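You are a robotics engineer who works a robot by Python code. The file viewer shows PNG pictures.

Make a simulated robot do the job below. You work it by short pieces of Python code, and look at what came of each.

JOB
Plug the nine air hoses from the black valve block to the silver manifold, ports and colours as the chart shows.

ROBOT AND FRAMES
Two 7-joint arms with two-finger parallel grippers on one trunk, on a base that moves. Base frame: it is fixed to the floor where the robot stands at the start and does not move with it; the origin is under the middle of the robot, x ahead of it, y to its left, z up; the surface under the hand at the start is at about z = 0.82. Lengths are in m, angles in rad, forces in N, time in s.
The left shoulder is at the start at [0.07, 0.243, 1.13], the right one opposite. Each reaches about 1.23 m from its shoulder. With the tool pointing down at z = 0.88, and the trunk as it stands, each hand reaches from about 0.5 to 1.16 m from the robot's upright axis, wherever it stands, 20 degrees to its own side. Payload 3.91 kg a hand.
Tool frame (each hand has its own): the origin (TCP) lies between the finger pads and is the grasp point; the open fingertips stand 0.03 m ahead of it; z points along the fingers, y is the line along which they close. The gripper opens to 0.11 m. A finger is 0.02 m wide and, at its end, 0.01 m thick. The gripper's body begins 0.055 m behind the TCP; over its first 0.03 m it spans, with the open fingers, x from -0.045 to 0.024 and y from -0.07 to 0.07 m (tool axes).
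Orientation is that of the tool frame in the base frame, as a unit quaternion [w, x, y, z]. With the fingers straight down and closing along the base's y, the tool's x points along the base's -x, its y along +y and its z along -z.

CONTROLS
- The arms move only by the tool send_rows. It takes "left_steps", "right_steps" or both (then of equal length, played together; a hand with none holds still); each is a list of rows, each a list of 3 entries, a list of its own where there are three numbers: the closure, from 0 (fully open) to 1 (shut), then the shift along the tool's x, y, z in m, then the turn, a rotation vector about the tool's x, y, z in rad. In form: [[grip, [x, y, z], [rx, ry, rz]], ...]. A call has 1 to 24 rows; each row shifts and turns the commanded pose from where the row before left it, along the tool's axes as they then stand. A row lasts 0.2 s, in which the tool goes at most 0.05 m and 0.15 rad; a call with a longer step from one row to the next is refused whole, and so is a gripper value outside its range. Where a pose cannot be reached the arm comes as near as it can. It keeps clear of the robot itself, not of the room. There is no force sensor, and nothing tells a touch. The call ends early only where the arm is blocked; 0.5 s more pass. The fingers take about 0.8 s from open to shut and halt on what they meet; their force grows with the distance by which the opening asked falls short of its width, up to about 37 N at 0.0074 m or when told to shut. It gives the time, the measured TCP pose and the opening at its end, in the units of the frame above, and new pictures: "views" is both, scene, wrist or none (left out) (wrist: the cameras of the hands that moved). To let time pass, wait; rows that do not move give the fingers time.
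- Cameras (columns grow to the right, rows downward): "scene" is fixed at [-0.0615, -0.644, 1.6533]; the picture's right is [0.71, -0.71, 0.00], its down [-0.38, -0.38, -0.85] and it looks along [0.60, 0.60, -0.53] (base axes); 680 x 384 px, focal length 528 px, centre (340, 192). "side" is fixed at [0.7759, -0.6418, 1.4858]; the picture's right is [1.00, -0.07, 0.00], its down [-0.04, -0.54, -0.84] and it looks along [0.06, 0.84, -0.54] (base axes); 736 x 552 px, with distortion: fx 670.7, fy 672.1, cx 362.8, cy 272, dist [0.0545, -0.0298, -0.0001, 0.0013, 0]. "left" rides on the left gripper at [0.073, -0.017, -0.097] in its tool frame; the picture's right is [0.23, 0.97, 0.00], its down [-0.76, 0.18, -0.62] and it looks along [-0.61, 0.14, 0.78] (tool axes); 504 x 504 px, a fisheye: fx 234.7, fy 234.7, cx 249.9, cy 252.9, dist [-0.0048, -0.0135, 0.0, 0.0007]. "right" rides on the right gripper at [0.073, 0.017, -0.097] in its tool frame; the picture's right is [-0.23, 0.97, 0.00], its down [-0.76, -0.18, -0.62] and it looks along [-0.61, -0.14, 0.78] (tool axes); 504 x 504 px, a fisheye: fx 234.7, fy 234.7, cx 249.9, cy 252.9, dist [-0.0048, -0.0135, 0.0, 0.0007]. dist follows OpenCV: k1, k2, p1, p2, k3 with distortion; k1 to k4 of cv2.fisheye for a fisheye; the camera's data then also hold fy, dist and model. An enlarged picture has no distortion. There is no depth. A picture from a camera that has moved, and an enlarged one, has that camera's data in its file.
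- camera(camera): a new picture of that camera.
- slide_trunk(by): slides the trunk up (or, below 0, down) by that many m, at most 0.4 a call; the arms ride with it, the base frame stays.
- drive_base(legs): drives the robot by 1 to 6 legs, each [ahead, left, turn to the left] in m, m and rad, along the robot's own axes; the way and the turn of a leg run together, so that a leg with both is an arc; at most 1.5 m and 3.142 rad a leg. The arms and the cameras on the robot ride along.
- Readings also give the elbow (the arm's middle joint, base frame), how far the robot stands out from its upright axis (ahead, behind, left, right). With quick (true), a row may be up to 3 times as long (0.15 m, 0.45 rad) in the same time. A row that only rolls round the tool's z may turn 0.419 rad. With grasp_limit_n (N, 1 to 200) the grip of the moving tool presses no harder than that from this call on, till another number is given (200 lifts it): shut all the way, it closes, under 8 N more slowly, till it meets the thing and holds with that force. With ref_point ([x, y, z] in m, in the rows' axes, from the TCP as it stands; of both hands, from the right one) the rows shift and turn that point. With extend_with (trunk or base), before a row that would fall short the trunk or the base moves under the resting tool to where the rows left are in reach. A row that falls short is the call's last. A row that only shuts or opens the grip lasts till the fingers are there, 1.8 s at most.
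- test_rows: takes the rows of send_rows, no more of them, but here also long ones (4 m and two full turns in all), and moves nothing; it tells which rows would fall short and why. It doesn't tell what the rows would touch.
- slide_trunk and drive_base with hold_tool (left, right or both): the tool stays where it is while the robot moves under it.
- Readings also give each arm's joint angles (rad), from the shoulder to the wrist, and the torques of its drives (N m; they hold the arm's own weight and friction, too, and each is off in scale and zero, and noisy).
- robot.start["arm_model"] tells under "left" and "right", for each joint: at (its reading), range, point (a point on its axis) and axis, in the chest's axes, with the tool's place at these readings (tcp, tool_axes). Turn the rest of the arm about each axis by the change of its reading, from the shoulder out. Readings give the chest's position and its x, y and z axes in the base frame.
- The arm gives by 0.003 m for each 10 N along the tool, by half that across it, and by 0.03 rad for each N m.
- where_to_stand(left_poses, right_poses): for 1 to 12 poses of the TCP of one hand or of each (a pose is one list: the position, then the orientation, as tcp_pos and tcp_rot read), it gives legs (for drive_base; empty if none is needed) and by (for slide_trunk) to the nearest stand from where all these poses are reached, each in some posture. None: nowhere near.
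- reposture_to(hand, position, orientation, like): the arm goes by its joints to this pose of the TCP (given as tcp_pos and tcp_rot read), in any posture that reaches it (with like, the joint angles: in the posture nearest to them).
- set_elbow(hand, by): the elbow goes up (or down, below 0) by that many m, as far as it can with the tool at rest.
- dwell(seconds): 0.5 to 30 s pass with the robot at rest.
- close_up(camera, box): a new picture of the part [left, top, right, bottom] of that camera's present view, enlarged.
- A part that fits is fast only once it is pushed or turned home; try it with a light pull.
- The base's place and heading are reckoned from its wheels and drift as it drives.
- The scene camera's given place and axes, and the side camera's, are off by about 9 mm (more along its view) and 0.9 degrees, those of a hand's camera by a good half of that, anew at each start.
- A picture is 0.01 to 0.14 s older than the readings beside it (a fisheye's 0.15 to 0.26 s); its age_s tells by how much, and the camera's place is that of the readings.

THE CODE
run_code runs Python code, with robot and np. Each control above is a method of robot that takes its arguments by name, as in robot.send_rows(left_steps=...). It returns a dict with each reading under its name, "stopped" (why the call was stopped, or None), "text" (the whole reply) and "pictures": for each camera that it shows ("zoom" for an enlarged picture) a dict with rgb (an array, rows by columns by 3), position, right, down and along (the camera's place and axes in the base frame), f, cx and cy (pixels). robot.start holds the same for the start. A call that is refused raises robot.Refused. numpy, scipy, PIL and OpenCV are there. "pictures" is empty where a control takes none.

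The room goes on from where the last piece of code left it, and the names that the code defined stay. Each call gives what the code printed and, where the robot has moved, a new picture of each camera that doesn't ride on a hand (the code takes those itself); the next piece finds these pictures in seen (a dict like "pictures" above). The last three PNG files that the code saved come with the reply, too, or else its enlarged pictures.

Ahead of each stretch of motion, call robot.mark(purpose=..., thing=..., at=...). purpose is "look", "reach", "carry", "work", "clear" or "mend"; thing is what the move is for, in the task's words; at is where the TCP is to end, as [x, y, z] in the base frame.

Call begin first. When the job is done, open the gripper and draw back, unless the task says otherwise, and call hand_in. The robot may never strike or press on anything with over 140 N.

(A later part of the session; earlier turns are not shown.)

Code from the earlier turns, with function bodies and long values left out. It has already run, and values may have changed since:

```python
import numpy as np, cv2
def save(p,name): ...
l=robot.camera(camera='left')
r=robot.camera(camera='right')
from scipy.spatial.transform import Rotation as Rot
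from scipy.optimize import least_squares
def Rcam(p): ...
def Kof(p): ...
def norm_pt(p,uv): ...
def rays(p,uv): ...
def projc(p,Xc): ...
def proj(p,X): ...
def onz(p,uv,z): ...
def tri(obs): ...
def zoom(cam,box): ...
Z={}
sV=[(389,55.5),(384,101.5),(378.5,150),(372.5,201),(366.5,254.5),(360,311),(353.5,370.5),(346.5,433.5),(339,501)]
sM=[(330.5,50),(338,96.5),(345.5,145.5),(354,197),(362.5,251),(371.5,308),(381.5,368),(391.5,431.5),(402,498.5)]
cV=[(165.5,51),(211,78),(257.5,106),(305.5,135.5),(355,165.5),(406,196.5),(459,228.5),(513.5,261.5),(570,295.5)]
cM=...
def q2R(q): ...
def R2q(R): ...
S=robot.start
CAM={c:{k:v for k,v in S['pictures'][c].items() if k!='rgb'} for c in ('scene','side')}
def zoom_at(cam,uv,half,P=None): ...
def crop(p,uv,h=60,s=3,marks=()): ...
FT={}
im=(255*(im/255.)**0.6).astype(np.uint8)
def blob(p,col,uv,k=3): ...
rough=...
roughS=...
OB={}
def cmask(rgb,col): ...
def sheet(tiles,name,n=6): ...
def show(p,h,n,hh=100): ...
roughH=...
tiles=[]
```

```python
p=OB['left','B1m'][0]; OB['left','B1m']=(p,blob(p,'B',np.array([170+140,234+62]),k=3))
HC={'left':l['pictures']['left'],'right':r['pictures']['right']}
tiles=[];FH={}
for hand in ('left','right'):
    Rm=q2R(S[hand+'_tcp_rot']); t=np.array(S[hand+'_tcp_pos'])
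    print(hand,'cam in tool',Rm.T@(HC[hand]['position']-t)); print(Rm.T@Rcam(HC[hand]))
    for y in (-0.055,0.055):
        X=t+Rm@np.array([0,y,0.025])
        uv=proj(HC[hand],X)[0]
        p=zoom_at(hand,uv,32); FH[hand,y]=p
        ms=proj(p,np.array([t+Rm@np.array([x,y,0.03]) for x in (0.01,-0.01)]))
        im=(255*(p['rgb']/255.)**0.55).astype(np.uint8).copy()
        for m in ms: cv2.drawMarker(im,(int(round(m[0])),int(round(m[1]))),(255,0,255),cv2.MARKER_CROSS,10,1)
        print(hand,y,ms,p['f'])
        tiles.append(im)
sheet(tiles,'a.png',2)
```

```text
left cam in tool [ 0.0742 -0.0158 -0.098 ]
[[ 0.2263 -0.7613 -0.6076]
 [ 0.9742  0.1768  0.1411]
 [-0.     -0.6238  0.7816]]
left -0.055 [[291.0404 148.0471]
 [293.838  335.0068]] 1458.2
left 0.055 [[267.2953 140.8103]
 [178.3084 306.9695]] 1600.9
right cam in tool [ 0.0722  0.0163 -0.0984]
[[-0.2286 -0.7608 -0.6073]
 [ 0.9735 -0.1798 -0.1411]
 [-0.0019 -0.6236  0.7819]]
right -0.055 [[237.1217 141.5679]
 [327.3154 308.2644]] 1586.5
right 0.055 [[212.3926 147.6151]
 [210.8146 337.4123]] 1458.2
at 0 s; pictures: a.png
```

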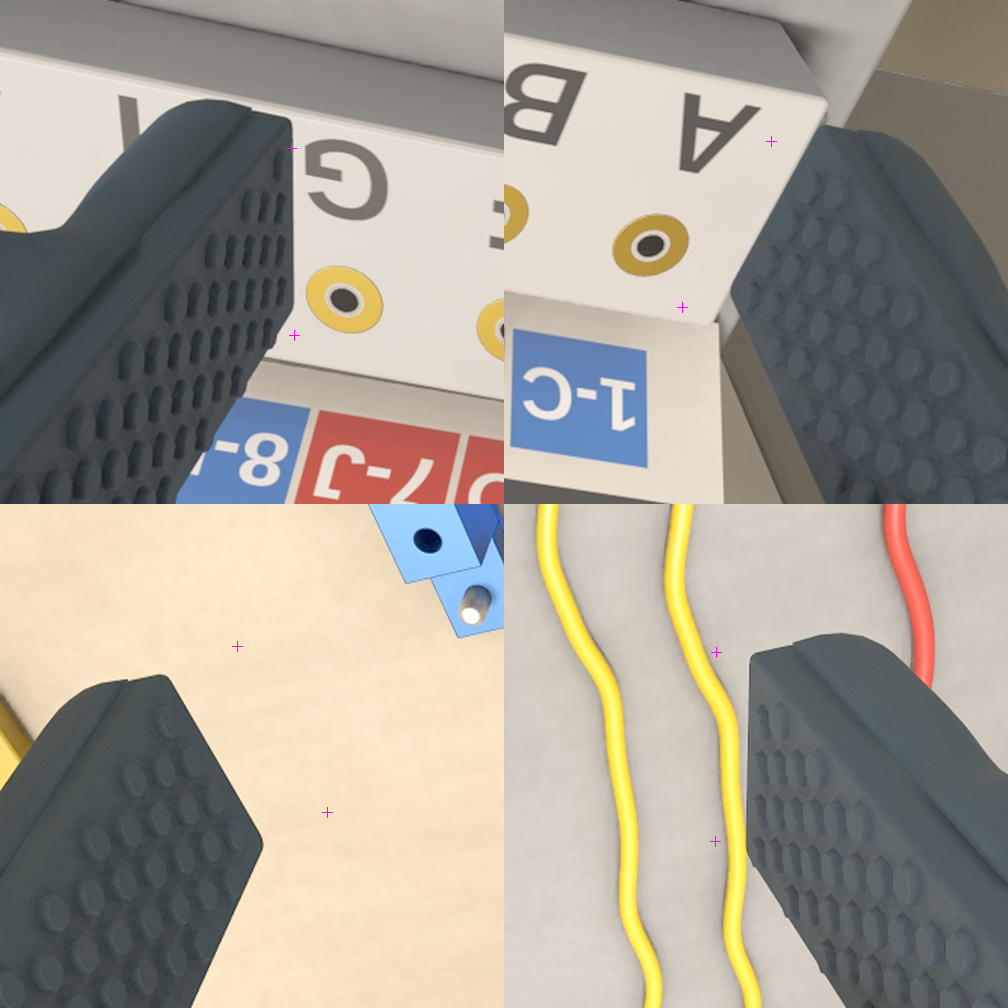

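```python
print(l['text'])
COR={c:np.zeros(6) for c in ('scene','side','left','right')}
def corr(p,c):
    q={k:v for k,v in p.items()}
    R0=Rcam(p); U,_,Vt=np.linalg.svd(R0); R0=U@Vt
    R1=R0@Rot.from_rotvec(c[:3]).as_matrix()
    q['position']=np.array(p['position'])+R0@c[3:]
    q['right'],q['down'],q['along']=R1.T
    return q
ANG=np.linspace(0,2*np.pi,24,endpoint=False); DIRS=np.c_[np.cos(ANG),np.sin(ANG)]
TH=np.linspace(0,2*np.pi,40,endpoint=False)
def cylpts(X,d,r,hl,ch=0.0006):
    a=np.cross(d,[0.3,0.5,0.81]); a/=np.linalg.norm(a); b=np.cross(d,a)
    c=np.outer(np.cos(TH),a)+np.outer(np.sin(TH),b)
    return np.vstack([X+s*d*(hl-e)+c*(r-(ch-e)) for s in (1,-1) for e in (0,ch)])
def supp(uv): return (uv@DIRS.T).max(0)
PORTOBS=[]
for i in range(9):
    PORTOBS+=[('side',Z['sideV'],0,i,sV[i]),('side',Z['sideM'],1,i,sM[i]),('scene',Z['sceneV'],0,i,cV[i]),('scene',Z['sceneM'],1,i,cM[i])]
for i,uv in zip((8,7,6,5),[(155,274),(253.5,303),(347.5,330.5),(437,356.5)]): PORTOBS.append(('left',Z['lV1'],0,i,uv))
for i,uv in zip((4,3,2,1,0),[(48,277),(125,299.5),(198.5,321),(269,341.5),(337,361)]): PORTOBS.append(('left',Z['lV2'],0,i,uv))
for i,uv in zip((6,5,4,3,2,1,0),[(39.5,251.5),(111,265),(180.5,277.5),(247.5,290),(313,302.5),(376,314.5),(437.5,326)]): PORTOBS.append(('left',Z['lM'],1,i,uv))
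FOBS=[('side','left',-0.065,(355.2,272.5)),('side','right',-0.065,(356.8,270.8)),('side','right',0.055,(361.8,263.8)),('scene','left',-0.065,(357.8,157.2)),('scene','left',0.055,(355.2,157.5)),('scene','right',-0.065,(385.2,161.8)),('scene','right',0.055,(375.8,161.2))]
HOBS=[('left',-1,1,(292,118)),('left',-1,-1,(294,310)),('left',1,1,(322,124)),('left',1,-1,(226,290)),('right',-1,1,(164,170)),('right',-1,-1,(264,341)),('right',1,1,(246,153)),('right',1,-1,(243,350))]
names=list(rough); cams=list(COR)
x0=[0]*24+[0.64,0.605,0.0,0.84,0.605,0.0,0.04,0.872]+[0.828,0.008,0.0135]+[0.001,0.01]+[0]*6
for n in names:
    X=onz(CAM['side'],rough[n],0.828)[0]; x0+=[X[0],X[1],{'n':np.pi,'f':0,'p':np.pi/2,'m':-np.pi/2}[n[2]]]
x0=np.array(x0,float)
def portxyz(g,b,i): return np.array([g[3*b]+i*g[6]*np.sin(g[3*b+2]),g[3*b+1]-i*g[6]*np.cos(g[3*b+2]),g[7]])
def res0(x,split=False):
    C={c:x[6*i:6*i+6] for i,c in enumerate(cams)}; g=x[24:32]; zp,rr,hl=x[32:35]; off,hw=x[35:37]; dT={'left':x[37:40],'right':x[40:43]}
    R=[[],[],[],[],[]]
    for cam,p,b,i,uv in PORTOBS: R[0]+=list((proj(corr(p,C[cam]),portxyz(g,b,i))[0]-uv)/0.7)
    for (cam,n),(p,h) in OB.items():
        k=43+3*names.index(n); X=np.array([x[k],x[k+1],zp]); d=np.array([np.cos(x[k+2]),np.sin(x[k+2]),0])
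        R[1]+=list((supp(proj(corr(p,C[cam]),cylpts(X,d,rr,hl)))-supp(h))/3.0)
    for cam,hand,y,uv in FOBS:
        yy=-0.0645 if y<0 else 0.055+off
        X=np.array(S[hand+'_tcp_pos'])+dT[hand]+q2R(S[hand+'_tcp_rot'])@np.array([0,yy,0.0297 if y<0 else 0.03])
        R[2]+=list((proj(corr(FT[cam,hand,y][0],C[cam]),X)[0]-uv)/2.5)
    for hand,sy,sx,uv in HOBS:
        X=np.array(S[hand+'_tcp_pos'])+dT[hand]+q2R(S[hand+'_tcp_rot'])@np.array([sx*hw,sy*(0.055+off),0.03])
        R[3]+=list((proj(corr(FH[hand,sy*0.055],C[hand]),X)[0]-uv)/3)
    for c in cams:
        s=1 if c in('scene','side') else 0.6
        R[4]+=list(C[c]/(s*np.array([.01,.01,.01,.005,.005,.009])))
    R[4]+=list(x[37:43]/0.0007)+[(off-0.0007)/0.0007,(hw-0.0098)/0.0004]
    return R if split else np.concatenate(R)
import time; t0=time.time()
sol=least_squares(res0,x0,loss='soft_l1',x_scale=0.01,max_nfev=25)
x=sol.x; print(time.time()-t0,sol.cost)
for i,c in enumerate(cams): print(c,x[6*i:6*i+6])
print('ports',x[24:32]); print('plug',x[32:35],'finger',x[35:37],x[37:43])
for k,n in enumerate(names): print(n,x[43+3*k:45+3*k],np.degrees(x[45+3*k]).round(1))
print([np.sqrt(np.mean(np.square(a))).round(2) for a in res0(x,True)])
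```

```text
taken
16.182031869888306 394.5921233322216
scene [-0.0112 -0.      0.0021 -0.0085 -0.0023  0.0065]
side [ 0.0025  0.006  -0.0021 -0.0055  0.0006  0.0006]
left [ 0.0008  0.0008  0.0008 -0.0067  0.0004 -0.0016]
right [-0.0013 -0.0065  0.0005 -0.0004 -0.0011  0.006 ]
ports [0.6386 0.6236 0.0118 0.8383 0.6259 0.0095 0.04   0.8641]
plug [0.8319 0.0073 0.0129] finger [0.0011 0.0098] [-0.0024 -0.0031  0.0017 -0.0009 -0.0033  0.004 ]
B2n [0.5925 0.2091] 180.0
B2f [1.0547 0.2482] 0.0
B3n [0.6102 0.1074] 180.0
B3f [1.0716 0.1594] 0.0
R1n [0.5853 0.0717] 180.0
R1f [1.0493 0.089 ] 0.0
R2n [0.59   0.0205] 180.0
R2f [1.0543 0.0306] 0.0
R3n [ 0.5829 -0.0318] 180.0
R3f [ 1.0469 -0.0097] 0.0
Y1n [ 0.6026 -0.0879] 180.0
Y1f [ 1.0662 -0.0626] 0.0
Y2n [ 0.585  -0.1237] 180.0
Y2f [ 1.0485 -0.0947] 0.0
B1p [0.7522 0.6277] 90.0
B1m [0.7503 0.1641] -90.0
Y3p [1.1089 0.3463] 90.0
Y3m [ 1.1074 -0.1174] -90.0
[np.float64(2.49), np.float64(0.81), np.float64(1.14), np.float64(3.05), np.float64(1.84)]
at 0 s; pictures: none, as the robot has not moved
```

```python
t0=time.time()
sol=least_squares(res0,x,method='lm',x_scale='jac',max_nfev=1500)
x=sol.x; print(time.time()-t0,sol.cost)
def rep(x):
    for i,c in enumerate(cams): print(c,x[6*i:6*i+6])
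    print('ports',x[24:32]); print('plug',x[32:35],'finger',x[35:37],x[37:43])
    for k,n in enumerate(names): print(n,x[43+3*k:45+3*k],np.degrees(x[45+3*k]).round(1))
    print([np.sqrt(np.mean(np.square(a))).round(2) for a in res0(x,True)])
rep(x)
RR=res0(x,True)
print(np.array(RR[0]).reshape(-1,2).round(1).tolist()); print(np.array(RR[2]).round(1)); print(np.array(RR[3]).round(1))
```

```text
6.028145790100098 265.99691054096445
scene [-0.0127 -0.0037  0.0029 -0.0061 -0.0033  0.0091]
side [ 0.0054  0.006  -0.0026 -0.0052  0.0045  0.0076]
left [ 0.0094  0.0068  0.0028 -0.0033  0.0025  0.0036]
right [ 0.0019 -0.0024  0.002   0.002  -0.0026  0.0107]
ports [0.6385 0.6309 0.0143 0.8384 0.6335 0.0138 0.04   0.8596]
plug [0.828  0.0072 0.0131] finger [0.0009 0.0097] [-0.0008  0.0003  0.0003  0.0007 -0.0004 -0.    ]
B2n [0.5934 0.2139] 184.5
B2f [1.0553 0.2532] 5.9
B3n [0.6112 0.1117] 187.1
B3f [1.072  0.1641] 6.3
R1n [0.5864 0.076 ] 182.4
R1f [1.0497 0.0936] 3.1
R2n [0.5912 0.0246] 181.3
R2f [1.0546 0.035 ] 1.3
R3n [ 0.5841 -0.0277] 182.8
R3f [ 1.0472 -0.0054] 2.4
Y1n [ 0.6038 -0.084 ] 183.4
Y1f [ 1.0651 -0.0585] 3.8
Y2n [ 0.5865 -0.1197] 183.8
Y2f [ 1.0487 -0.0904] 3.9
B1p [0.7526 0.6338] 89.5
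B1m [0.7513 0.1689] -86.8
Y3p [1.1095 0.352 ] 89.1
Y3m [ 1.1075 -0.1129] -89.8
[np.float64(0.37), np.float64(0.65), np.float64(0.51), np.float64(0.37), np.float64(0.85)]
[[0.2, -0.1], [0.0, 0.0], [0.2, 0.3], [-0.6, -0.5], [-0.1, -0.0], [-0.1, 0.0], [-0.2, 0.8], [-0.2, -0.3], [-0.0, -0.1], [0.3, -0.2], [-0.1, 1.0], [-0.1, -0.6], [0.3, -0.2], [-0.2, -0.4], [-0.1, 0.4], [-0.2, -0.7], [0.3, -0.0], [-0.0, -0.3], [-0.0, 0.3], [-0.4, -0.4], [0.4, 0.1], [0.1, -0.3], [0.1, 0.2], [-0.6, -0.4], [0.1, 0.6], [-0.5, -0.0], [-0.2, 0.0], [-0.0, -0.8], [-0.1, 1.0], [-0.4, 0.1], [-0.2, -0.0], [0.0, -0.7], [-0.2, 0.3], [-0.0, 0.7], [-0.5, 0.1], [0.3, -0.7], [0.2, 0.6], [0.5, 0.1], [0.2, -0.2], [0.0, -0.2], [0.1, 0.2], [0.2, 0.1], [0.4, -0.0], [0.2, -0.1], [-0.6, 0.0], [-0.8, 0.1], [-0.6, -0.1], [-0.7, 0.5], [-0.3, 0.6], [-0.6, 0.1], [-0.2, -0.2], [-0.2, -0.2]]
[ 1.4 -0.6  0.4 -0.1 -0.2  0.2  0.2 -0.3  0.3 -0.4 -0.8 -0.   0.2 -0.2]
[ 0.2  0.2  0.  -0.2 -0.8 -0.6  0.4  0.1 -0.1  0.4 -0.2  0.3  0.2 -0.7 -0.1 -0.2]
at 0 s; pictures: none, as the robot has not moved
```

```python
for i,c in enumerate(cams): COR[c]=x[6*i:6*i+6].copy()
G=x[24:32].copy(); XB=x.copy()
PL={n:(np.array([x[43+3*k],x[44+3*k],x[32]]),x[45+3*k]) for k,n in enumerate(names)}
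cs=corr(CAM['side'],COR['side']); cc=corr(CAM['scene'],COR['scene'])
print('chart top -y',tri([(cs,(495,155)),(cc,(388.5,88))]))
print('chart top +y',tri([(cs,(442,76)),(cc,(297,57))]))
print('chart bottom -y',onz(cs,(391,302),0.82),onz(cc,(352,186),0.82))
print('chart foot',onz(cs,(499,298),0.82))
print('table',onz(cs,[(207,203),(490,194),(675,526),(128,550)],0.82))
print('V block',onz(cs,[(231,191),(262,191),(255,289),(214,290)],0.86))
print('M block',onz(cs,[(326,188),(357,187),(374,283),(336,285)],0.86))
print('floor/wall',onz(cs,[(125,207),(205,205)],0.0),onz(cc,[(205,175),(130,195)],0.0))
AM=S['arm_model']
def fk(hand,q,chest,allpts=False):
    m=AM[hand]; R=np.eye(3); t=np.zeros(3); P=[];A=[]
    for i in range(7):
        p=np.array(m['point'][i]); a=np.array(m['axis'][i]); a=a/np.linalg.norm(a)
        P.append(R@p+t); A.append(R@a)
        Ri=Rot.from_rotvec(a*(q[i]-m['at'][i])).as_matrix()
        t=R@(p-Ri@p)+t; R=R@Ri
    X=R@np.array(m['tcp'])+t; Rt=R@np.array(m['tool_axes']).T
    c,Rc=chest
    if allpts: return c+Rc@X,Rc@Rt,np.array(P)@Rc.T+c,np.array(A)@Rc.T
    return c+Rc@X,Rc@Rt
def chest_of(s): return np.array(s['chest position']),np.array(s['chest axes']).T
for h in ('left','right'):
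    X,Rm,P,A=fk(h,S[h+'_joint angles'],chest_of(S),True); print(X,S[h+'_tcp_pos']); print(Rm); print(P)
```

```text
chart top -y (array([1.0383, 0.2799, 1.0858]), array([0.0003, 0.0003]))
chart top +y (array([1.0249, 0.6609, 1.0901]), array([0.0002, 0.0002]))
chart bottom -y [[0.8918 0.2885 0.82  ]] [[0.8945 0.2822 0.82  ]]
chart foot [[1.0776 0.2881 0.82  ]]
table [[ 0.5369  0.6815  0.82  ]
 [ 1.156   0.6858  0.82  ]
 [ 1.1645 -0.1694  0.82  ]
 [ 0.5524 -0.1584  0.82  ]]
V block [[0.5943 0.654  0.86  ]
 [0.6588 0.6502 0.86  ]
 [0.666  0.2838 0.86  ]
 [0.5997 0.2853 0.86  ]]
M block [[0.7929 0.6565 0.86  ]
 [0.8587 0.6572 0.86  ]
 [0.8622 0.2884 0.86  ]
 [0.7989 0.2867 0.86  ]]
floor/wall [[-0.1358  2.3058  0.    ]
 [ 0.2381  2.3048  0.    ]] [[1.2948 1.9081 0.    ]
 [0.8674 2.0222 0.    ]]
[0.7137 0.4901 1.0832] [0.7233, 0.4926, 1.075]
[[-1.     -0.0005  0.0066]
 [-0.0005  1.      0.001 ]
 [-0.0066  0.001  -1.    ]]
[[0.0699 0.1551 1.1302]
 [0.0699 0.2417 1.1302]
 [0.1355 0.3879 1.1047]
 [0.3205 0.7173 1.0604]
 [0.4609 0.6649 1.127 ]
 [0.7124 0.4899 1.2732]
 [0.7128 0.4899 1.2182]]
[ 0.5929 -0.2193  1.1614] [0.602, -0.2169, 1.1567]
[[-1.0001 -0.0007  0.0053]
 [-0.0007  1.     -0.0013]
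 [-0.0053 -0.0013 -1.0001]]
[[ 0.0699 -0.1566  1.1302]
 [ 0.0699 -0.2433  1.1301]
 [ 0.1728 -0.3686  1.1247]
 [ 0.4383 -0.6409  1.1299]
 [ 0.5102 -0.5151  1.2066]
 [ 0.5918 -0.2191  1.3513]
 [ 0.5921 -0.2191  1.2963]]
at 0 s; pictures: none, as the robot has not moved
```

```python
def rv2R(v):
    a=np.linalg.norm(v)
    if a<1e-12: return np.eye(3)
    k=v/a; K=np.array([[0,-k[2],k[1]],[k[2],0,-k[0]],[-k[1],k[0],0]])
    return np.eye(3)+np.sin(a)*K+(1-np.cos(a))*K@K
def R2rv(R): return cv2.Rodrigues(np.ascontiguousarray(R))[0][:,0]
AMn={h:dict(P=np.array(AM[h]['point']),A=np.array(AM[h]['axis'])/np.linalg.norm(AM[h]['axis'],axis=1,keepdims=True),at=np.array(AM[h]['at']),tcp=np.array(AM[h]['tcp']),T=np.array(AM[h]['tool_axes']).T,rg=np.array(AM[h]['range'])) for h in AM}
def fk(hand,q,chest):
    m=AMn[hand]; R=np.eye(3); t=np.zeros(3); P=np.zeros((7,3));A=np.zeros((7,3))
    for i in range(7):
        p=m['P'][i]; P[i]=R@p+t; A[i]=R@m['A'][i]
        Ri=rv2R(m['A'][i]*(q[i]-m['at'][i])); t=R@(p-Ri@p)+t; R=R@Ri
    c,Rc=chest
    return c+Rc@(R@m['tcp']+t),Rc@R@m['T'],P@Rc.T+c,A@Rc.T
def ik(hand,X,Rt,chest,q0,it=60,mid=0.0):
    rg=AMn[hand]['rg']; q=np.clip(np.array(q0,float),rg[:,0],rg[:,1])
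    for k in range(it):
        x_,R_,P,A=fk(hand,q,chest)
        e=np.r_[X-x_,0.3*R2rv(Rt@R_.T)]
        if np.linalg.norm(e)<3e-4 and (mid==0 or k>25): break
        J=np.vstack([np.cross(A,x_-P).T,0.3*A.T])
        free=np.ones(7)
        for _ in range(3):
            Jf=J*free; Ji=Jf.T@np.linalg.inv(Jf@Jf.T+1e-4*np.eye(6)); dq=Ji@e
            if mid and k<it-15:
                u=(q-rg.mean(1))/(0.5*(rg[:,1]-rg[:,0])); dq+=(np.eye(7)-Ji@Jf)@(-mid*u**5)*free
            hit=((q<=rg[:,0])&(dq<0))|((q>=rg[:,1])&(dq>0))
            if not hit.any(): break
            free[hit]=0
        n=np.abs(dq).max(); q=np.clip(q+dq*min(1,0.3/n),rg[:,0],rg[:,1])
    return q,np.linalg.norm(e)
def toolR(d,n,th):
    d=np.array(d,float);n=np.array(n,float)
    z=np.cos(th)*d-np.sin(th)*n; x_=np.sin(th)*d+np.cos(th)*n
    return np.array([x_,np.cross(z,x_),z]).T
def graspoff(th,a0=-0.003,dn=0.0063):
    # plug centre in the tool frame
    d=np.array([np.sin(th),0,np.cos(th)]); n=np.array([np.cos(th),0,-np.sin(th)])
    return np.array([-0.01,0,0.03])+dn*n-a0*d
def pose_for(C,d,n,th):
    Rm=toolR(d,n,th); return np.array(C)-Rm@graspoff(th),Rm
UP=np.array([0,0,1.]); TH45=np.radians(45)
def hd(a): return np.array([np.cos(a),np.sin(a),0])
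def port(b,i): return portxyz(G,b,i)
def margin(hand,q):
    rg=AMn[hand]['rg']; return np.minimum(q-rg[:,0],rg[:,1]-q).min()
rng=np.random.default_rng(0)
def best_ik(hand,X,Rm,chest,n=10):
    rg=AMn[hand]['rg']; out=[]
    for k in range(n):
        q0=AMn[hand]['at']+rng.normal(0,1,7)*np.array([.4,.4,.5,.4,1.2,1,2])
        q,e=ik(hand,X,Rm,chest,q0,it=70,mid=0.4)
        if e<1e-3: out.append((margin(hand,q),q))
    out.sort(key=lambda a:-a[0]); return out
T={'Lpick_R1':('left',*pose_for(PL['R1n'][0],hd(PL['R1n'][1]),UP,TH45)),
'Lpick_Y2':('left',*pose_for(PL['Y2n'][0],hd(PL['Y2n'][1]),UP,TH45)),
'Lins1':('left',*pose_for(port(0,0)+0.013*UP,-UP,[-1,0,0],TH45)),
'Lins9':('left',*pose_for(port(0,8)+0.013*UP,-UP,[-1,0,0],TH45)),
'Rpick_R1':('right',*pose_for(PL['R1f'][0],hd(PL['R1f'][1]),UP,TH45)),
'RinsA':('right',*pose_for(port(1,0)+0.013*UP,-UP,[0,-1,0],TH45)),
'RinsJ':('right',*pose_for(port(1,8)+0.013*UP,-UP,[0,-1,0],TH45))}
for by,dz in ((0,0.2),(0.15,0.2),(0.15,0.35)):
    ch=(np.array([0.01,by,1.13+dz]),np.eye(3)); print('---',by,dz)
    for k,(h,X,Rm) in T.items():
        o=best_ik(h,X,Rm,ch,6)
        print(k,[(round(m,2),q.round(2).tolist(),fk(h,q,ch)[2][3].round(2).tolist()) for m,q in o[:1]])
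```

```text
--- 0 0.2
Lpick_R1 [(np.float64(0.4), [1.18, 0.56, -1.71, 1.63, 1.93, -1.61, 1.08], [0.51, 0.5, 1.15])]
Lpick_Y2 [(np.float64(0.42), [1.13, 0.25, -1.64, 1.44, 1.93, -1.59, 1.24], [0.55, 0.34, 1.11])]
Lins1 [(np.float64(0.56), [-0.1, 1.57, -0.55, 1.95, 0.37, -0.41, 1.23], [0.1, 0.78, 1.31])]
Lins9 [(np.float64(0.28), [0.48, 1.13, -1.05, 2.24, 0.2, -1.1, 1.27], [0.21, 0.72, 1.11])]
Rpick_R1 [(np.float64(0.41), [1.32, 0.09, -1.89, 0.96, -2.45, 0.79, 1.38], [0.59, -0.26, 1.19])]
RinsA []
RinsJ [(np.float64(0.46), [1.03, 0.06, -1.29, 1.11, -1.63, 0.91, 2.36], [0.54, -0.24, 1.06])]
--- 0.15 0.2
Lpick_R1 [(np.float64(0.42), [1.15, 0.32, -1.67, 1.5, 1.94, -1.59, 1.2], [0.55, 0.53, 1.12])]
Lpick_Y2 [(np.float64(0.38), [1.09, -0.02, -1.58, 1.19, 1.89, -1.62, 1.27], [0.55, 0.34, 1.09])]
Lins1 [(np.float64(0.38), [0.15, 1.38, -0.73, 2.14, 0.31, -0.75, 1.2], [0.12, 0.92, 1.21])]
Lins9 [(np.float64(0.28), [0.76, 0.88, -1.38, 2.23, 0.13, -1.36, 1.42], [0.33, 0.79, 1.07])]
Rpick_R1 [(np.float64(0.75), [1.14, 0.35, -1.52, 1.14, 0.52, -0.84, -2.01], [0.55, -0.24, 1.12])]
RinsA [(np.float64(0.12), [1.12, -0.28, -1.4, 0.68, -1.49, 0.82, 2.26], [0.53, 0.09, 1.12])]
RinsJ [(np.float64(0.7), [1.09, 0.33, -1.41, 1.32, -1.45, 0.85, 2.31], [0.54, -0.23, 1.1])]
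--- 0.15 0.35
Lpick_R1 [(np.float64(0.44), [0.97, 0.24, -1.65, 1.25, 1.78, -1.57, 1.03], [0.51, 0.48, 1.18])]
Lpick_Y2 [(np.float64(0.28), [0.92, -0.12, -1.57, 0.89, 1.72, -1.61, 1.06], [0.5, 0.29, 1.16])]
Lins1 [(np.float64(0.6), [-0.24, 0.88, -0.23, 1.91, 0.31, -0.72, 0.65], [0.02, 0.8, 1.13])]
Lins9 [(np.float64(0.51), [0.22, 0.69, -0.93, 2.0, -0.11, -1.15, 1.13], [0.19, 0.71, 1.06])]
Rpick_R1 [(np.float64(0.25), [1.13, 0.2, -1.84, 0.83, -2.61, 0.57, 1.36], [0.55, -0.17, 1.24])]
RinsA []
RinsJ [(np.float64(0.64), [0.96, 0.24, -1.44, 1.07, -1.37, 0.77, 2.05], [0.51, -0.19, 1.18])]
at 0 s; pictures: none, as the robot has not moved
```

```python
T.update({'Lpick_B2':('left',*pose_for(PL['B2n'][0],hd(PL['B2n'][1]),UP,TH45)),
'Lpick_B1p':('left',*pose_for([0.75,0.40,0.828],hd(np.pi/2),UP,TH45)),
'Rpick_Y2':('right',*pose_for(PL['Y2f'][0],hd(PL['Y2f'][1]),UP,TH45)),
'Rpick_B1m':('right',*pose_for(PL['B1m'][0],hd(PL['B1m'][1]),UP,TH45)),
'Rpick_Y3m':('right',*pose_for(PL['Y3m'][0],hd(PL['Y3m'][1]),UP,TH45)),
'Lpick_Y3p':('left',*pose_for([1.03,0.12,0.828],hd(np.radians(60)),UP,TH45))})
for bx,by,dz in ((0,0.22,0.25),(0.06,0.22,0.33)):
    ch=(np.array([0.01+bx,by,1.13+dz]),np.eye(3)); print('---',bx,by,dz)
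    for k,(h,X,Rm) in T.items():
        o=best_ik(h,X,Rm,ch,10)
        for sg in ((-1,) if h=='left' else (1,-1)):
            oo=[a for a in o if a[1][5]*sg>0]
            print(k,sg,[(round(float(m),2),q.round(2).tolist(),fk(h,q,ch)[2][3].round(2).tolist()) for m,q in oo[:1]])
```

```text
--- 0 0.22 0.25
Lpick_R1 -1 [(0.42, [1.08, 0.18, -1.65, 1.33, 1.88, -1.59, 1.17], [0.55, 0.52, 1.13])]
Lpick_Y2 -1 [(0.21, [1.03, -0.19, -1.57, 0.93, 1.81, -1.64, 1.18], [0.52, 0.32, 1.11])]
Lins1 -1 [(0.39, [0.16, 1.21, -0.77, 2.13, 0.19, -0.86, 1.18], [0.13, 0.96, 1.17])]
Lins9 -1 [(0.38, [0.75, 0.73, -1.46, 2.13, 0.05, -1.4, 1.48], [0.37, 0.79, 1.08])]
Rpick_R1 1 [(0.29, [1.19, 0.41, -1.72, 1.1, -2.57, 0.69, 1.23], [0.54, -0.2, 1.19])]
Rpick_R1 -1 [(0.81, [1.18, 0.41, -1.7, 1.1, 0.56, -0.69, -1.92], [0.54, -0.2, 1.19])]
RinsA 1 [(0.25, [1.05, -0.15, -1.4, 0.82, -1.52, 0.8, 2.25], [0.54, 0.09, 1.13])]
RinsA -1 [(0.01, [1.5, -0.34, -2.55, 0.82, -2.82, -0.49, -1.6], [0.57, 0.18, 1.32])]
RinsJ 1 [(0.81, [1.21, 0.41, -1.7, 1.31, -1.12, 0.67, 2.1], [0.55, -0.21, 1.2])]
RinsJ -1 [(0.0, [1.65, 0.14, -2.56, 1.31, -2.7, -0.46, -2.04], [0.61, -0.08, 1.4])]
Lpick_B2 -1 [(0.44, [1.1, 0.41, -1.68, 1.48, 1.89, -1.57, 1.12], [0.53, 0.64, 1.15])]
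Lpick_B1p -1 [(0.25, [1.35, 0.37, -2.05, 1.49, 1.14, -1.75, -0.3], [0.57, 0.63, 1.26])]
Rpick_Y2 1 [(0.37, [1.01, 0.61, -1.36, 1.12, -2.49, 0.62, 0.8], [0.47, -0.3, 1.14])]
Rpick_Y2 -1 [(0.78, [1.1, 0.62, -1.54, 1.12, 0.68, -0.57, -2.23], [0.48, -0.31, 1.18])]
Rpick_B1m 1 [(0.16, [1.31, 0.18, -2.0, 1.37, -1.99, 1.81, 2.84], [0.59, -0.09, 1.23])]
Rpick_B1m -1 []
Rpick_Y3m 1 []
Rpick_Y3m -1 []
Lpick_Y3p -1 []
--- 0.06 0.22 0.33
Lpick_R1 -1 [(0.47, [0.95, 0.18, -1.65, 1.34, 1.76, -1.53, 1.18], [0.57, 0.52, 1.15])]
Lpick_Y2 -1 [(0.22, [0.9, -0.19, -1.57, 0.94, 1.7, -1.58, 1.18], [0.54, 0.33, 1.14])]
Lins1 -1 [(0.42, [-0.36, 0.78, -0.17, 2.09, 0.19, -0.84, 0.65], [0.03, 0.84, 1.08])]
Lins9 -1 [(0.42, [0.27, 0.65, -1.1, 2.1, -0.2, -1.32, 1.24], [0.27, 0.76, 1.03])]
Rpick_R1 1 [(0.1, [1.07, 0.43, -1.69, 1.16, -2.76, 0.7, 1.36], [0.57, -0.22, 1.22])]
Rpick_R1 -1 [(0.83, [1.09, 0.43, -1.72, 1.16, 0.38, -0.69, -1.76], [0.58, -0.22, 1.22])]
RinsA 1 [(0.28, [0.97, -0.12, -1.48, 0.89, -1.56, 0.7, 2.29], [0.57, 0.08, 1.16])]
RinsA -1 [(0.0, [1.42, -0.34, -2.57, 0.89, -2.72, -0.38, -1.76], [0.62, 0.18, 1.36])]
RinsJ 1 [(0.82, [0.84, 0.42, -1.29, 1.36, -1.57, 0.83, 2.18], [0.52, -0.21, 1.13])]
RinsJ -1 [(0.0, [1.56, 0.15, -2.56, 1.36, -2.56, -0.37, -2.25], [0.67, -0.08, 1.43])]
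Lpick_B2 -1 [(0.49, [0.96, 0.42, -1.66, 1.5, 1.77, -1.52, 1.13], [0.55, 0.65, 1.17])]
Lpick_B1p -1 [(0.25, [1.2, 0.39, -2.01, 1.5, 1.02, -1.76, -0.23], [0.6, 0.64, 1.27])]
Rpick_Y2 1 [(0.2, [0.9, 0.64, -1.36, 1.18, -2.67, 0.57, 0.95], [0.49, -0.32, 1.18])]
Rpick_Y2 -1 []
Rpick_B1m 1 [(0.1, [1.15, 0.2, -1.95, 1.38, -2.12, 1.84, 2.9], [0.62, -0.1, 1.23])]
Rpick_B1m -1 []
Rpick_Y3m 1 []
Rpick_Y3m -1 []
Lpick_Y3p -1 []
at 0 s; pictures: none, as the robot has not moved
```

```python
cr=corr(HC['right'],COR['right'])
print('base front',onz(cr,[(265,41),(212,10),(320,12)],0.25),onz(cr,[(265,41)],0.05))
print('legs',tri([(cc,(205,205)),(cc,(225,333))])[0] if 0 else '',onz(cc,[(224,335)],0.0))
T.pop('Lpick_Y3p',None)
T.update({'Lpick_Y3m':('left',*pose_for(PL['Y3m'][0],hd(PL['Y3m'][1]),UP,TH45)),
'Rpick_Y3p':('right',*pose_for([1.03,0.13,0.828],hd(np.radians(35)),UP,TH45))})
for bx,by,dz in ((0.14,0.12,0.2),(0.16,0.08,0.25)):
    ch=(np.array([0.01+bx,by,1.13+dz]),np.eye(3)); print('---',bx,by,dz)
    for k,(h,X,Rm) in T.items():
        o=best_ik(h,X,Rm,ch,10)
        for sg in ((-1,) if h=='left' else (1,-1)):
            oo=[a for a in o if a[1][5]*sg>0]
            print(k,sg,[(round(float(m),2),q.round(2).tolist(),fk(h,q,ch)[2][3].round(2).tolist()) for m,q in oo[:1]])
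```

```text
base front [[ 0.3048 -0.0863  0.25  ]
 [ 0.0955 -0.2475  0.25  ]
 [ 0.1802  0.1695  0.25  ]] [[ 0.2585 -0.0635  0.05  ]]
legs  [[ 0.65    0.7618 -0.    ]]
--- 0.14 0.12 0.2
Lpick_R1 -1 [(0.52, [1.08, 0.45, -1.69, 1.84, 1.84, -1.49, 1.39], [0.65, 0.56, 1.09])]
Lpick_Y2 -1 [(0.51, [1.03, 0.11, -1.63, 1.57, 1.82, -1.5, 1.5], [0.68, 0.38, 1.05])]
Lins1 -1 [(0.21, [-0.59, 0.55, 0.41, 2.31, 0.61, -1.03, 0.11], [-0.01, 0.66, 0.93])]
Lins9 -1 [(0.05, [0.18, 0.92, -0.97, 2.47, -0.09, -1.42, 1.23], [0.3, 0.77, 0.99])]
Rpick_R1 1 [(0.15, [1.25, 0.45, -1.8, 1.54, -2.71, 1.0, 1.52], [0.69, -0.33, 1.17])]
Rpick_R1 -1 []
RinsA 1 [(0.06, [1.56, -0.34, -2.28, 1.11, -0.44, 0.24, 2.22], [0.71, 0.08, 1.31])]
RinsA -1 []
RinsJ 1 [(0.44, [0.73, 0.32, -1.06, 1.66, -1.94, 1.08, 2.56], [0.58, -0.26, 0.95])]
RinsJ -1 [(0.09, [1.75, 0.1, -2.47, 1.66, -2.37, -0.16, -2.29], [0.75, -0.15, 1.4])]
Lpick_B2 -1 [(0.51, [1.09, 0.7, -1.7, 1.94, 1.84, -1.5, 1.27], [0.6, 0.68, 1.13])]
Lpick_B1p -1 [(0.2, [1.43, 0.64, -2.13, 1.94, 1.1, -1.8, -0.12], [0.66, 0.66, 1.25])]
Rpick_Y2 1 [(0.14, [1.08, 0.74, -1.55, 1.62, -2.72, 0.88, 1.25], [0.59, -0.46, 1.14])]
Rpick_Y2 -1 [(0.88, [1.18, 0.74, -1.69, 1.62, 0.43, -0.85, -1.8], [0.6, -0.46, 1.17])]
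Rpick_B1m 1 []
Rpick_B1m -1 []
Rpick_Y3m 1 [(0.36, [1.34, 0.22, -1.94, 0.87, -2.06, 1.65, 2.35], [0.73, -0.21, 1.2])]
Rpick_Y3m -1 []
Lpick_Y3m -1 [(0.35, [1.09, -0.05, -1.22, 0.61, 1.75, -1.0, 1.91], [0.7, 0.3, 1.1])]
Rpick_Y3p 1 [(0.36, [1.03, 0.52, -1.46, 1.55, -2.5, 0.72, 0.68], [0.63, -0.36, 1.09])]
Rpick_Y3p -1 []
--- 0.16 0.08 0.25
Lpick_R1 -1 [(0.58, [1.05, 0.51, -1.75, 1.85, 1.79, -1.43, 1.33], [0.65, 0.55, 1.13])]
Lpick_Y2 -1 [(0.56, [0.98, 0.17, -1.67, 1.61, 1.78, -1.45, 1.46], [0.68, 0.38, 1.08])]
Lins1 -1 [(0.31, [-0.49, 0.26, 0.57, 2.21, 0.7, -1.11, -0.3], [0.02, 0.48, 0.91])]
Lins9 -1 [(0.1, [-0.5, 0.14, -0.09, 2.42, -0.05, -1.14, 0.18], [0.01, 0.39, 0.89])]
Rpick_R1 1 [(0.1, [1.23, 0.37, -1.87, 1.49, -2.76, 1.0, 1.63], [0.72, -0.33, 1.2])]
Rpick_R1 -1 [(0.8, [1.1, 0.4, -1.68, 1.49, 0.32, -1.04, -1.66], [0.69, -0.34, 1.15])]
RinsA 1 [(0.12, [0.88, -0.29, -1.33, 0.98, -1.98, 0.82, 2.62], [0.63, 0.02, 1.07])]
RinsA -1 []
RinsJ 1 [(0.44, [0.7, 0.26, -1.12, 1.6, -2.0, 1.01, 2.56], [0.59, -0.27, 0.99])]
RinsJ -1 [(0.14, [1.64, 0.06, -2.43, 1.6, -2.35, -0.09, -2.35], [0.77, -0.17, 1.4])]
Lpick_B2 -1 [(0.55, [1.04, 0.75, -1.74, 1.92, 1.78, -1.46, 1.2], [0.59, 0.67, 1.17])]
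Lpick_B1p -1 [(0.2, [1.3, 0.72, -2.07, 1.92, 0.96, -1.81, -0.17], [0.64, 0.65, 1.25])]
Rpick_Y2 1 [(0.04, [0.98, 0.68, -1.5, 1.6, -2.82, 0.91, 1.28], [0.6, -0.47, 1.14])]
Rpick_Y2 -1 []
Rpick_B1m 1 []
Rpick_B1m -1 []
Rpick_Y3m 1 [(0.38, [1.29, 0.16, -1.97, 0.82, -2.05, 1.63, 2.4], [0.75, -0.21, 1.22])]
Rpick_Y3m -1 []
Lpick_Y3m -1 [(0.42, [1.0, 0.02, -1.14, 0.7, 1.66, -1.0, 1.89], [0.7, 0.3, 1.1])]
Rpick_Y3p 1 [(0.26, [0.95, 0.46, -1.45, 1.5, -2.61, 0.72, 0.72], [0.64, -0.37, 1.1])]
Rpick_Y3p -1 [(0.74, [1.2, 0.44, -1.83, 1.5, 0.5, -0.59, -2.06], [0.7, -0.36, 1.2])]
at 0 s; pictures: none, as the robot has not moved
```

```python
def segd(p0,p1,q0,q1,r0,r1,s0,s1,n=25):
    t=np.linspace(0,1,n)[:,None]; A=p0+(p1-p0)*t; B=q0+(q1-q0)*t
    ra=r0+(r1-r0)*t; rb=s0+(s1-s0)*t
    return (np.linalg.norm(A[:,None]-B[None],axis=2)-ra-rb.T).min()
def caps(hand,q,ch):
    X,Rm,P,A=fk(hand,q,ch); sg=-1 if hand=='left' else 1
    f=lambda v:X+Rm@np.array(v)
    return [(P[2],P[3],.075,.07),(P[3],P[4],.07,.065),(P[4],P[5],.065,.043),(P[5],f([0,0,-0.1]),.043,.04),(f([0,-.05,-.075]),f([0,.05,-.075]),.033,.033),(f([.085,sg*.019,-.107]),f([.03,0,-.13]),.022,.01),(f([0,0,-.05]),f([0,0,.02]),.02,.02)]
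def armgap(ql,qr,ch):
    return min((segd(a[0],a[1],b[0],b[1],a[2],a[3],b[2],b[3]),i,j) for i,a in enumerate(caps('left',ql,ch)) for j,b in enumerate(caps('right',qr,ch)))
qL0=[1.08,0.18,-1.65,1.33,1.88,-1.59,1.17]; qR0=[1.19,0.41,-1.72,1.1,-2.57,0.69,1.23]
for bx,by,dz in ((0.03,0.18,0.22),(0.03,0.14,0.2)):
  ch=(np.array([0.01+bx,by,1.13+dz]),np.eye(3))
  for thl in (45,52):
    for n in ('R1','R3','Y2','B3'):
        ql,e1=ik('left',*pose_for(PL[n+'n'][0],hd(PL[n+'n'][1]),UP,np.radians(thl)),ch,qL0)
        qr,e2=ik('right',*pose_for(PL[n+'f'][0],hd(PL[n+'f'][1]),UP,TH45),ch,qR0)
        print(by,thl,n,np.round(armgap(ql,qr,ch),3),round(e1,4),round(e2,4),ql.round(2),qr.round(2))
```

```text
0.18 45 R1 [0.035 2.    2.   ] 0.0 0.0001 [ 1.1   0.28 -1.65  1.51  1.89 -1.58  1.24] [ 1.21  0.42 -1.71  1.24 -2.61  0.8   1.3 ]
0.18 45 R3 [0.025 2.    2.   ] 0.0 0.0001 [ 1.09  0.1  -1.64  1.36  1.89 -1.57  1.28] [ 1.21  0.55 -1.72  1.28 -2.6   0.73  1.26]
0.18 45 Y2 [0.015 2.    2.   ] 0.0 0.0 [ 1.08 -0.07 -1.63  1.17  1.9  -1.57  1.28] [ 1.23  0.65 -1.74  1.28 -2.53  0.62  1.16]
0.18 45 B3 [0.026 2.    2.   ] 0.0001 0.0001 [ 1.1   0.35 -1.63  1.51  1.9  -1.56  1.25] [ 1.22  0.29 -1.71  1.11 -2.57  0.76  1.23]
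0.18 52 R1 [0.047 3.    2.   ] 0.0001 0.0001 [ 1.12  0.3  -1.67  1.58  1.79 -1.51  1.29] [ 1.21  0.42 -1.71  1.24 -2.61  0.8   1.3 ]
0.18 52 R3 [0.034 2.    2.   ] 0.0001 0.0001 [ 1.12  0.12 -1.67  1.43  1.8  -1.5   1.33] [ 1.21  0.55 -1.72  1.28 -2.6   0.73  1.26]
0.18 52 Y2 [0.021 2.    2.   ] 0.0 0.0 [ 1.11 -0.05 -1.66  1.25  1.81 -1.5   1.34] [ 1.23  0.65 -1.74  1.28 -2.53  0.62  1.16]
0.18 52 B3 [0.035 2.    2.   ] 0.0002 0.0001 [ 1.12  0.37 -1.66  1.58  1.81 -1.49  1.3 ] [ 1.22  0.29 -1.71  1.11 -2.57  0.76  1.23]
0.14 45 R1 [0.038 2.    2.   ] 0.0001 0.0002 [ 1.11  0.36 -1.64  1.58  1.9  -1.59  1.25] [ 1.23  0.37 -1.7   1.24 -2.6   0.85  1.3 ]
0.14 45 R3 [0.028 3.    2.   ] 0.0 0.0001 [ 1.11  0.18 -1.63  1.45  1.9  -1.58  1.3 ] [ 1.23  0.51 -1.71  1.3  -2.59  0.79  1.27]
0.14 45 Y2 [0.019 2.    2.   ] 0.0001 0.0 [ 1.1   0.02 -1.62  1.29  1.91 -1.57  1.31] [ 1.24  0.62 -1.73  1.31 -2.54  0.68  1.19]
0.14 45 B3 [0.028 2.    2.   ] 0.0 0.0 [ 1.11  0.42 -1.62  1.57  1.91 -1.58  1.24] [ 1.23  0.25 -1.71  1.1  -2.55  0.8   1.23]
0.14 52 R1 [0.051 2.    2.   ] 0.0002 0.0002 [ 1.14  0.38 -1.66  1.65  1.8  -1.53  1.29] [ 1.23  0.37 -1.7   1.24 -2.6   0.85  1.3 ]
0.14 52 R3 [0.039 2.    2.   ] 0.0001 0.0001 [ 1.14  0.2  -1.66  1.52  1.81 -1.51  1.35] [ 1.23  0.51 -1.71  1.3  -2.59  0.79  1.27]
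0.14 52 Y2 [0.027 2.    2.   ] 0.0002 0.0 [ 1.13  0.03 -1.65  1.36  1.82 -1.51  1.37] [ 1.24  0.62 -1.73  1.31 -2.54  0.68  1.19]
0.14 52 B3 [0.038 2.    2.   ] 0.0 0.0 [ 1.14  0.44 -1.65  1.64  1.82 -1.51  1.29] [ 1.23  0.25 -1.71  1.1  -2.55  0.8   1.23]
at 0 s; pictures: none, as the robot has not moved
```

```python
robot.mark(purpose='reach',thing='red air hose for 2-A',at=[0.61,0.08,0.88])
s1=robot.slide_trunk(by=0.22,hold_tool='both'); print(s1['text'])
s2=robot.drive_base(legs=[[0.03,0.17,0.0]]); print(s2['text'])
ST=s2
for h in ('left','right'):
    p=robot.camera(camera=h)['pictures'][h]; HC[h]=p
    Rm=q2R(ST[h+'_tcp_rot']); t=np.array(ST[h+'_tcp_pos'])
    print(h,'cam in tool',Rm.T@(p['position']-t)); print(Rm.T@Rcam(p))
save(np.hstack([HC['left']['rgb'],HC['right']['rgb']]),'a.png')
```

```text
time: 3.7
left_tcp_pos: [0.7237, 0.4929, 1.0743]
left_tcp_rot: [-0.001, -0.001, 1.0, -0.001]
left_width: 0.11
left_joint angles: [0.925, 1.166, -0.908, 1.829, 1.349, -1.682, 0.569]
left_joint torques: [32.37, 24.74, 13.98, 5.08, 0.3, 0.0, -0.14]
left_elbow: [0.2753, 0.7257, 1.2211]
right_tcp_pos: [0.6038, -0.2177, 1.1546]
right_tcp_rot: [-0.001, 0.0, 1.0, -0.001]
right_width: 0.1099
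right_joint angles: [1.234, 0.962, -1.175, 2.236, -1.656, 1.778, -1.915]
right_joint torques: [34.92, 5.64, 20.0, 0.55, 0.79, 0.58, 0.9]
right_elbow: [0.3916, -0.6647, 1.2492]
trunk travel left (down, up): [-0.795, 0.145]
robot x, y, heading: [-0.0019, 0.0021, 0.002]
stands out: [0.781, 0.27, 0.823, 0.754]
chest position: [0.0109, 0.0022, 1.3473]
chest axes: [[1.0, 0.0, -0.0082], [0.0, 1.0, -0.0012], [0.0082, 0.0012, 1.0]]
time: 6.0
left_tcp_pos: [0.7514, 0.6623, 1.0753]
left_tcp_rot: [-0.001, -0.001, 1.0, -0.001]
left_width: 0.11
left_joint angles: [0.925, 1.168, -0.906, 1.831, 1.351, -1.682, 0.571]
left_joint torques: [32.41, 24.21, 13.38, 4.71, 0.12, 0.01, -0.16]
left_elbow: [0.3035, 0.9002, 1.2221]
right_tcp_pos: [0.6327, -0.0487, 1.1568]
right_tcp_rot: [-0.001, 0.001, 1.0, -0.002]
right_width: 0.1099
right_joint angles: [1.236, 0.963, -1.173, 2.238, -1.655, 1.778, -1.915]
right_joint torques: [33.76, 5.86, 19.89, 0.79, 0.77, 0.38, 0.85]
right_elbow: [0.4212, -0.4998, 1.2529]
trunk travel left (down, up): [-0.793, 0.147]
robot x, y, heading: [0.029, 0.1694, 0.0]
stands out: [0.781, 0.27, 0.824, 0.753]
chest position: [0.0409, 0.1722, 1.3472]
chest axes: [[1.0, -0.0005, -0.0085], [0.0005, 1.0, -0.002], [0.0085, 0.002, 1.0]]
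left cam in tool [ 0.0728 -0.0166 -0.0983]
[[ 0.2265 -0.7626 -0.6059]
 [ 0.9741  0.1771  0.1411]
 [-0.0003 -0.6222  0.7829]]
right cam in tool [ 0.0744  0.0171 -0.0963]
[[-0.2268 -0.7615 -0.6072]
 [ 0.974  -0.1783 -0.1402]
 [-0.0016 -0.6232  0.7822]]
at 6 s; pictures: scene, side, a.png
```

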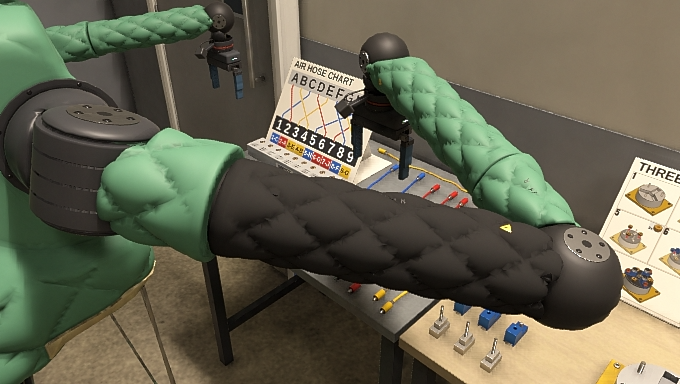

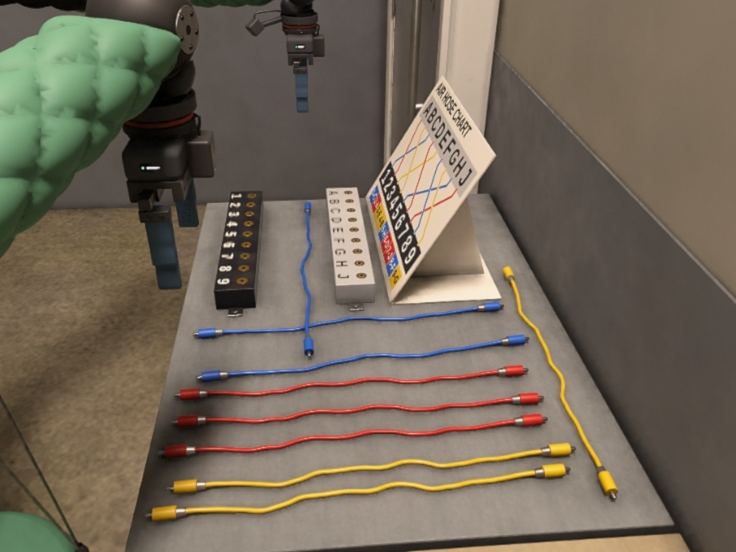

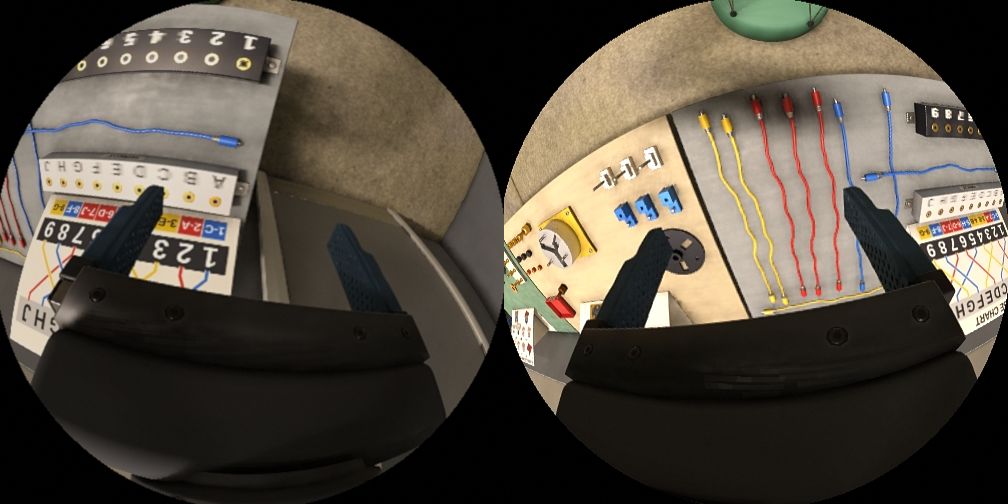

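```python
ODO=np.zeros(3)   # reading -> world: dx, dy, dyaw about (0.75,0.3)
PIV=np.array([0.75,0.3,0])
def r2w(X,Rm=None,o=None):
    o=ODO if o is None else o; Rz=rv2R(np.array([0,0,o[2]])); Y=PIV+Rz@(np.array(X)-PIV)+np.array([o[0],o[1],0])
    return Y if Rm is None else (Y,Rz@Rm)
def w2r(X,Rm=None):
    Rz=rv2R(np.array([0,0,-ODO[2]])); Y=PIV+Rz@(np.array(X)-PIV-np.array([ODO[0],ODO[1],0]))
    return Y if Rm is None else (Y,Rz@Rm)
def wc(cam,p,c=None,o=None):
    q=corr(p,COR[cam] if c is None else c)
    if cam in('left','right'):
        X,Rm=r2w(q['position'],Rcam(q),o); q['position']=X; q['right'],q['down'],q['along']=Rm.T
    return q
def rectify(q,X0,ex,ey,half,res):
    n=int(round(half/res)); g=np.arange(-n,n+1)*res; A,B=np.meshgrid(g,g)
    P=X0+A.reshape(-1,1)*ex+B.reshape(-1,1)*ey; uv=proj(q,P).reshape(2*n+1,2*n+1,2).astype(np.float32)
    return cv2.remap(q['rgb'],uv[...,0],uv[...,1],cv2.INTER_CUBIC),A,B
def findport(q,X0,search=0.006):
    res=0.00015
    im,A,B=rectify(q,X0,np.array([1,0,0.]),np.array([0,1,0.]),0.012+search,res)
    f=cv2.GaussianBlur(im.astype(np.float32),(0,0),1.5)
    gx=cv2.Sobel(f,cv2.CV_32F,1,0); gy=cv2.Sobel(f,cv2.CV_32F,0,1)
    k=np.argmax(gx**2+gy**2,axis=2)[...,None]; gx=np.take_along_axis(gx,k,2)[...,0]; gy=np.take_along_axis(gy,k,2)[...,0]
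    m=np.hypot(gx,gy)+1e-6; w0=np.minimum(m/np.percentile(m,90),1.0)**2
    n=int(0.0112/res); g=np.arange(-n,n+1)*res; a,b=np.meshgrid(g,g); r=np.hypot(a,b)+1e-9
    K=((r>0.002)&(r<0.0108))/np.maximum(r,0.004); c2=((a*a-b*b)/r**2*K).astype(np.float32); s2=(2*a*b/r**2*K).astype(np.float32)
    sc=cv2.filter2D((w0*(gx*gx-gy*gy)/m**2).astype(np.float32),-1,c2)+cv2.filter2D((w0*2*gx*gy/m**2).astype(np.float32),-1,s2)
    sc[np.hypot(A,B)>search]=-1e9; i=np.unravel_index(np.argmax(sc),sc.shape); c=np.array([A[i],B[i]])
    nx,ny=-gy/m,gx/m
    for it in range(8):
        r=np.hypot(A-c[0],B-c[1]); e=nx*(A-c[0])+ny*(B-c[1])
        w=w0*((r>0.002)&(r<0.0112))/(1+(e/0.0006)**2)**2
        M=np.array([[np.sum(w*nx*nx),np.sum(w*nx*ny)],[np.sum(w*nx*ny),np.sum(w*ny*ny)]]); d=nx*A+ny*B
        c=np.linalg.solve(M,[np.sum(w*nx*d),np.sum(w*ny*d)])
    X=X0+np.r_[c,0]; n=im.shape[0]//2; t=im.copy()
    cv2.circle(t,(int(round((n+c[0]/res)*8)),int(round((n+c[1]/res)*8))),int(0.0098/res*8),(255,0,255),1,cv2.LINE_AA,3)
    return X,proj(q,X)[0],cv2.resize(t,(150,150),interpolation=cv2.INTER_AREA)
def look(cam,X,half=None):
    base=robot.camera(camera=cam)['pictures'][cam] if cam in('left','right') and HC.get(cam) is None else (HC[cam] if cam in HC else CAM[cam])
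    if cam in('left','right'): HC[cam]=base
    uv=proj(wc(cam,base),X)[0]
    return zoom_at(cam,uv,half or {'side':62,'scene':57}.get(cam,42))
SHOTS=[]
def portshot(cam,lst,tiles,search=0.006):
    obs=[]
    for b,i in lst:
        p=look(cam,port(b,i)); X,uv,t=findport(wc(cam,p),port(b,i),search)
        cv2.putText(t,f'{cam[0]} {b},{i}',(2,12),0,0.45,(255,255,255),1); tiles.append(t)
        obs.append(({k:v for k,v in p.items() if k!='rgb'},b,i,uv)); print(cam,b,i,((X-port(b,i))[:2]*1000).round(1))
    return obs
tiles=[]
o1=portshot('left',[(0,0),(0,1),(0,2),(0,3),(0,4),(1,0),(1,1),(1,4),(1,6),(1,8)],tiles,0.009)
o2=portshot('right',[(0,8),(0,7),(0,6),(1,8),(1,7),(1,6)],tiles,0.009)
sheet(tiles,'a.png',8)
```

```text
left 0 0 [-0.9 -4.2]
left 0 1 [-0.9 -4.4]
left 0 2 [-1.  -4.7]
left 0 3 [-0.8 -4.7]
left 0 4 [-1.  -4.9]
left 1 0 [-0.1 -3.9]
left 1 1 [-0.  -3.9]
left 1 4 [-0.1 -4. ]
left 1 6 [-0.3 -4.1]
left 1 8 [-0.5 -4.2]
right 0 8 [-2.  -5.7]
right 0 7 [-1.8 -5.8]
right 0 6 [-1.8 -5.8]
right 1 8 [-2.1 -5.6]
right 1 7 [-2.1 -5.7]
right 1 6 [-2.1 -5.8]
at 6 s; pictures: a.png
```

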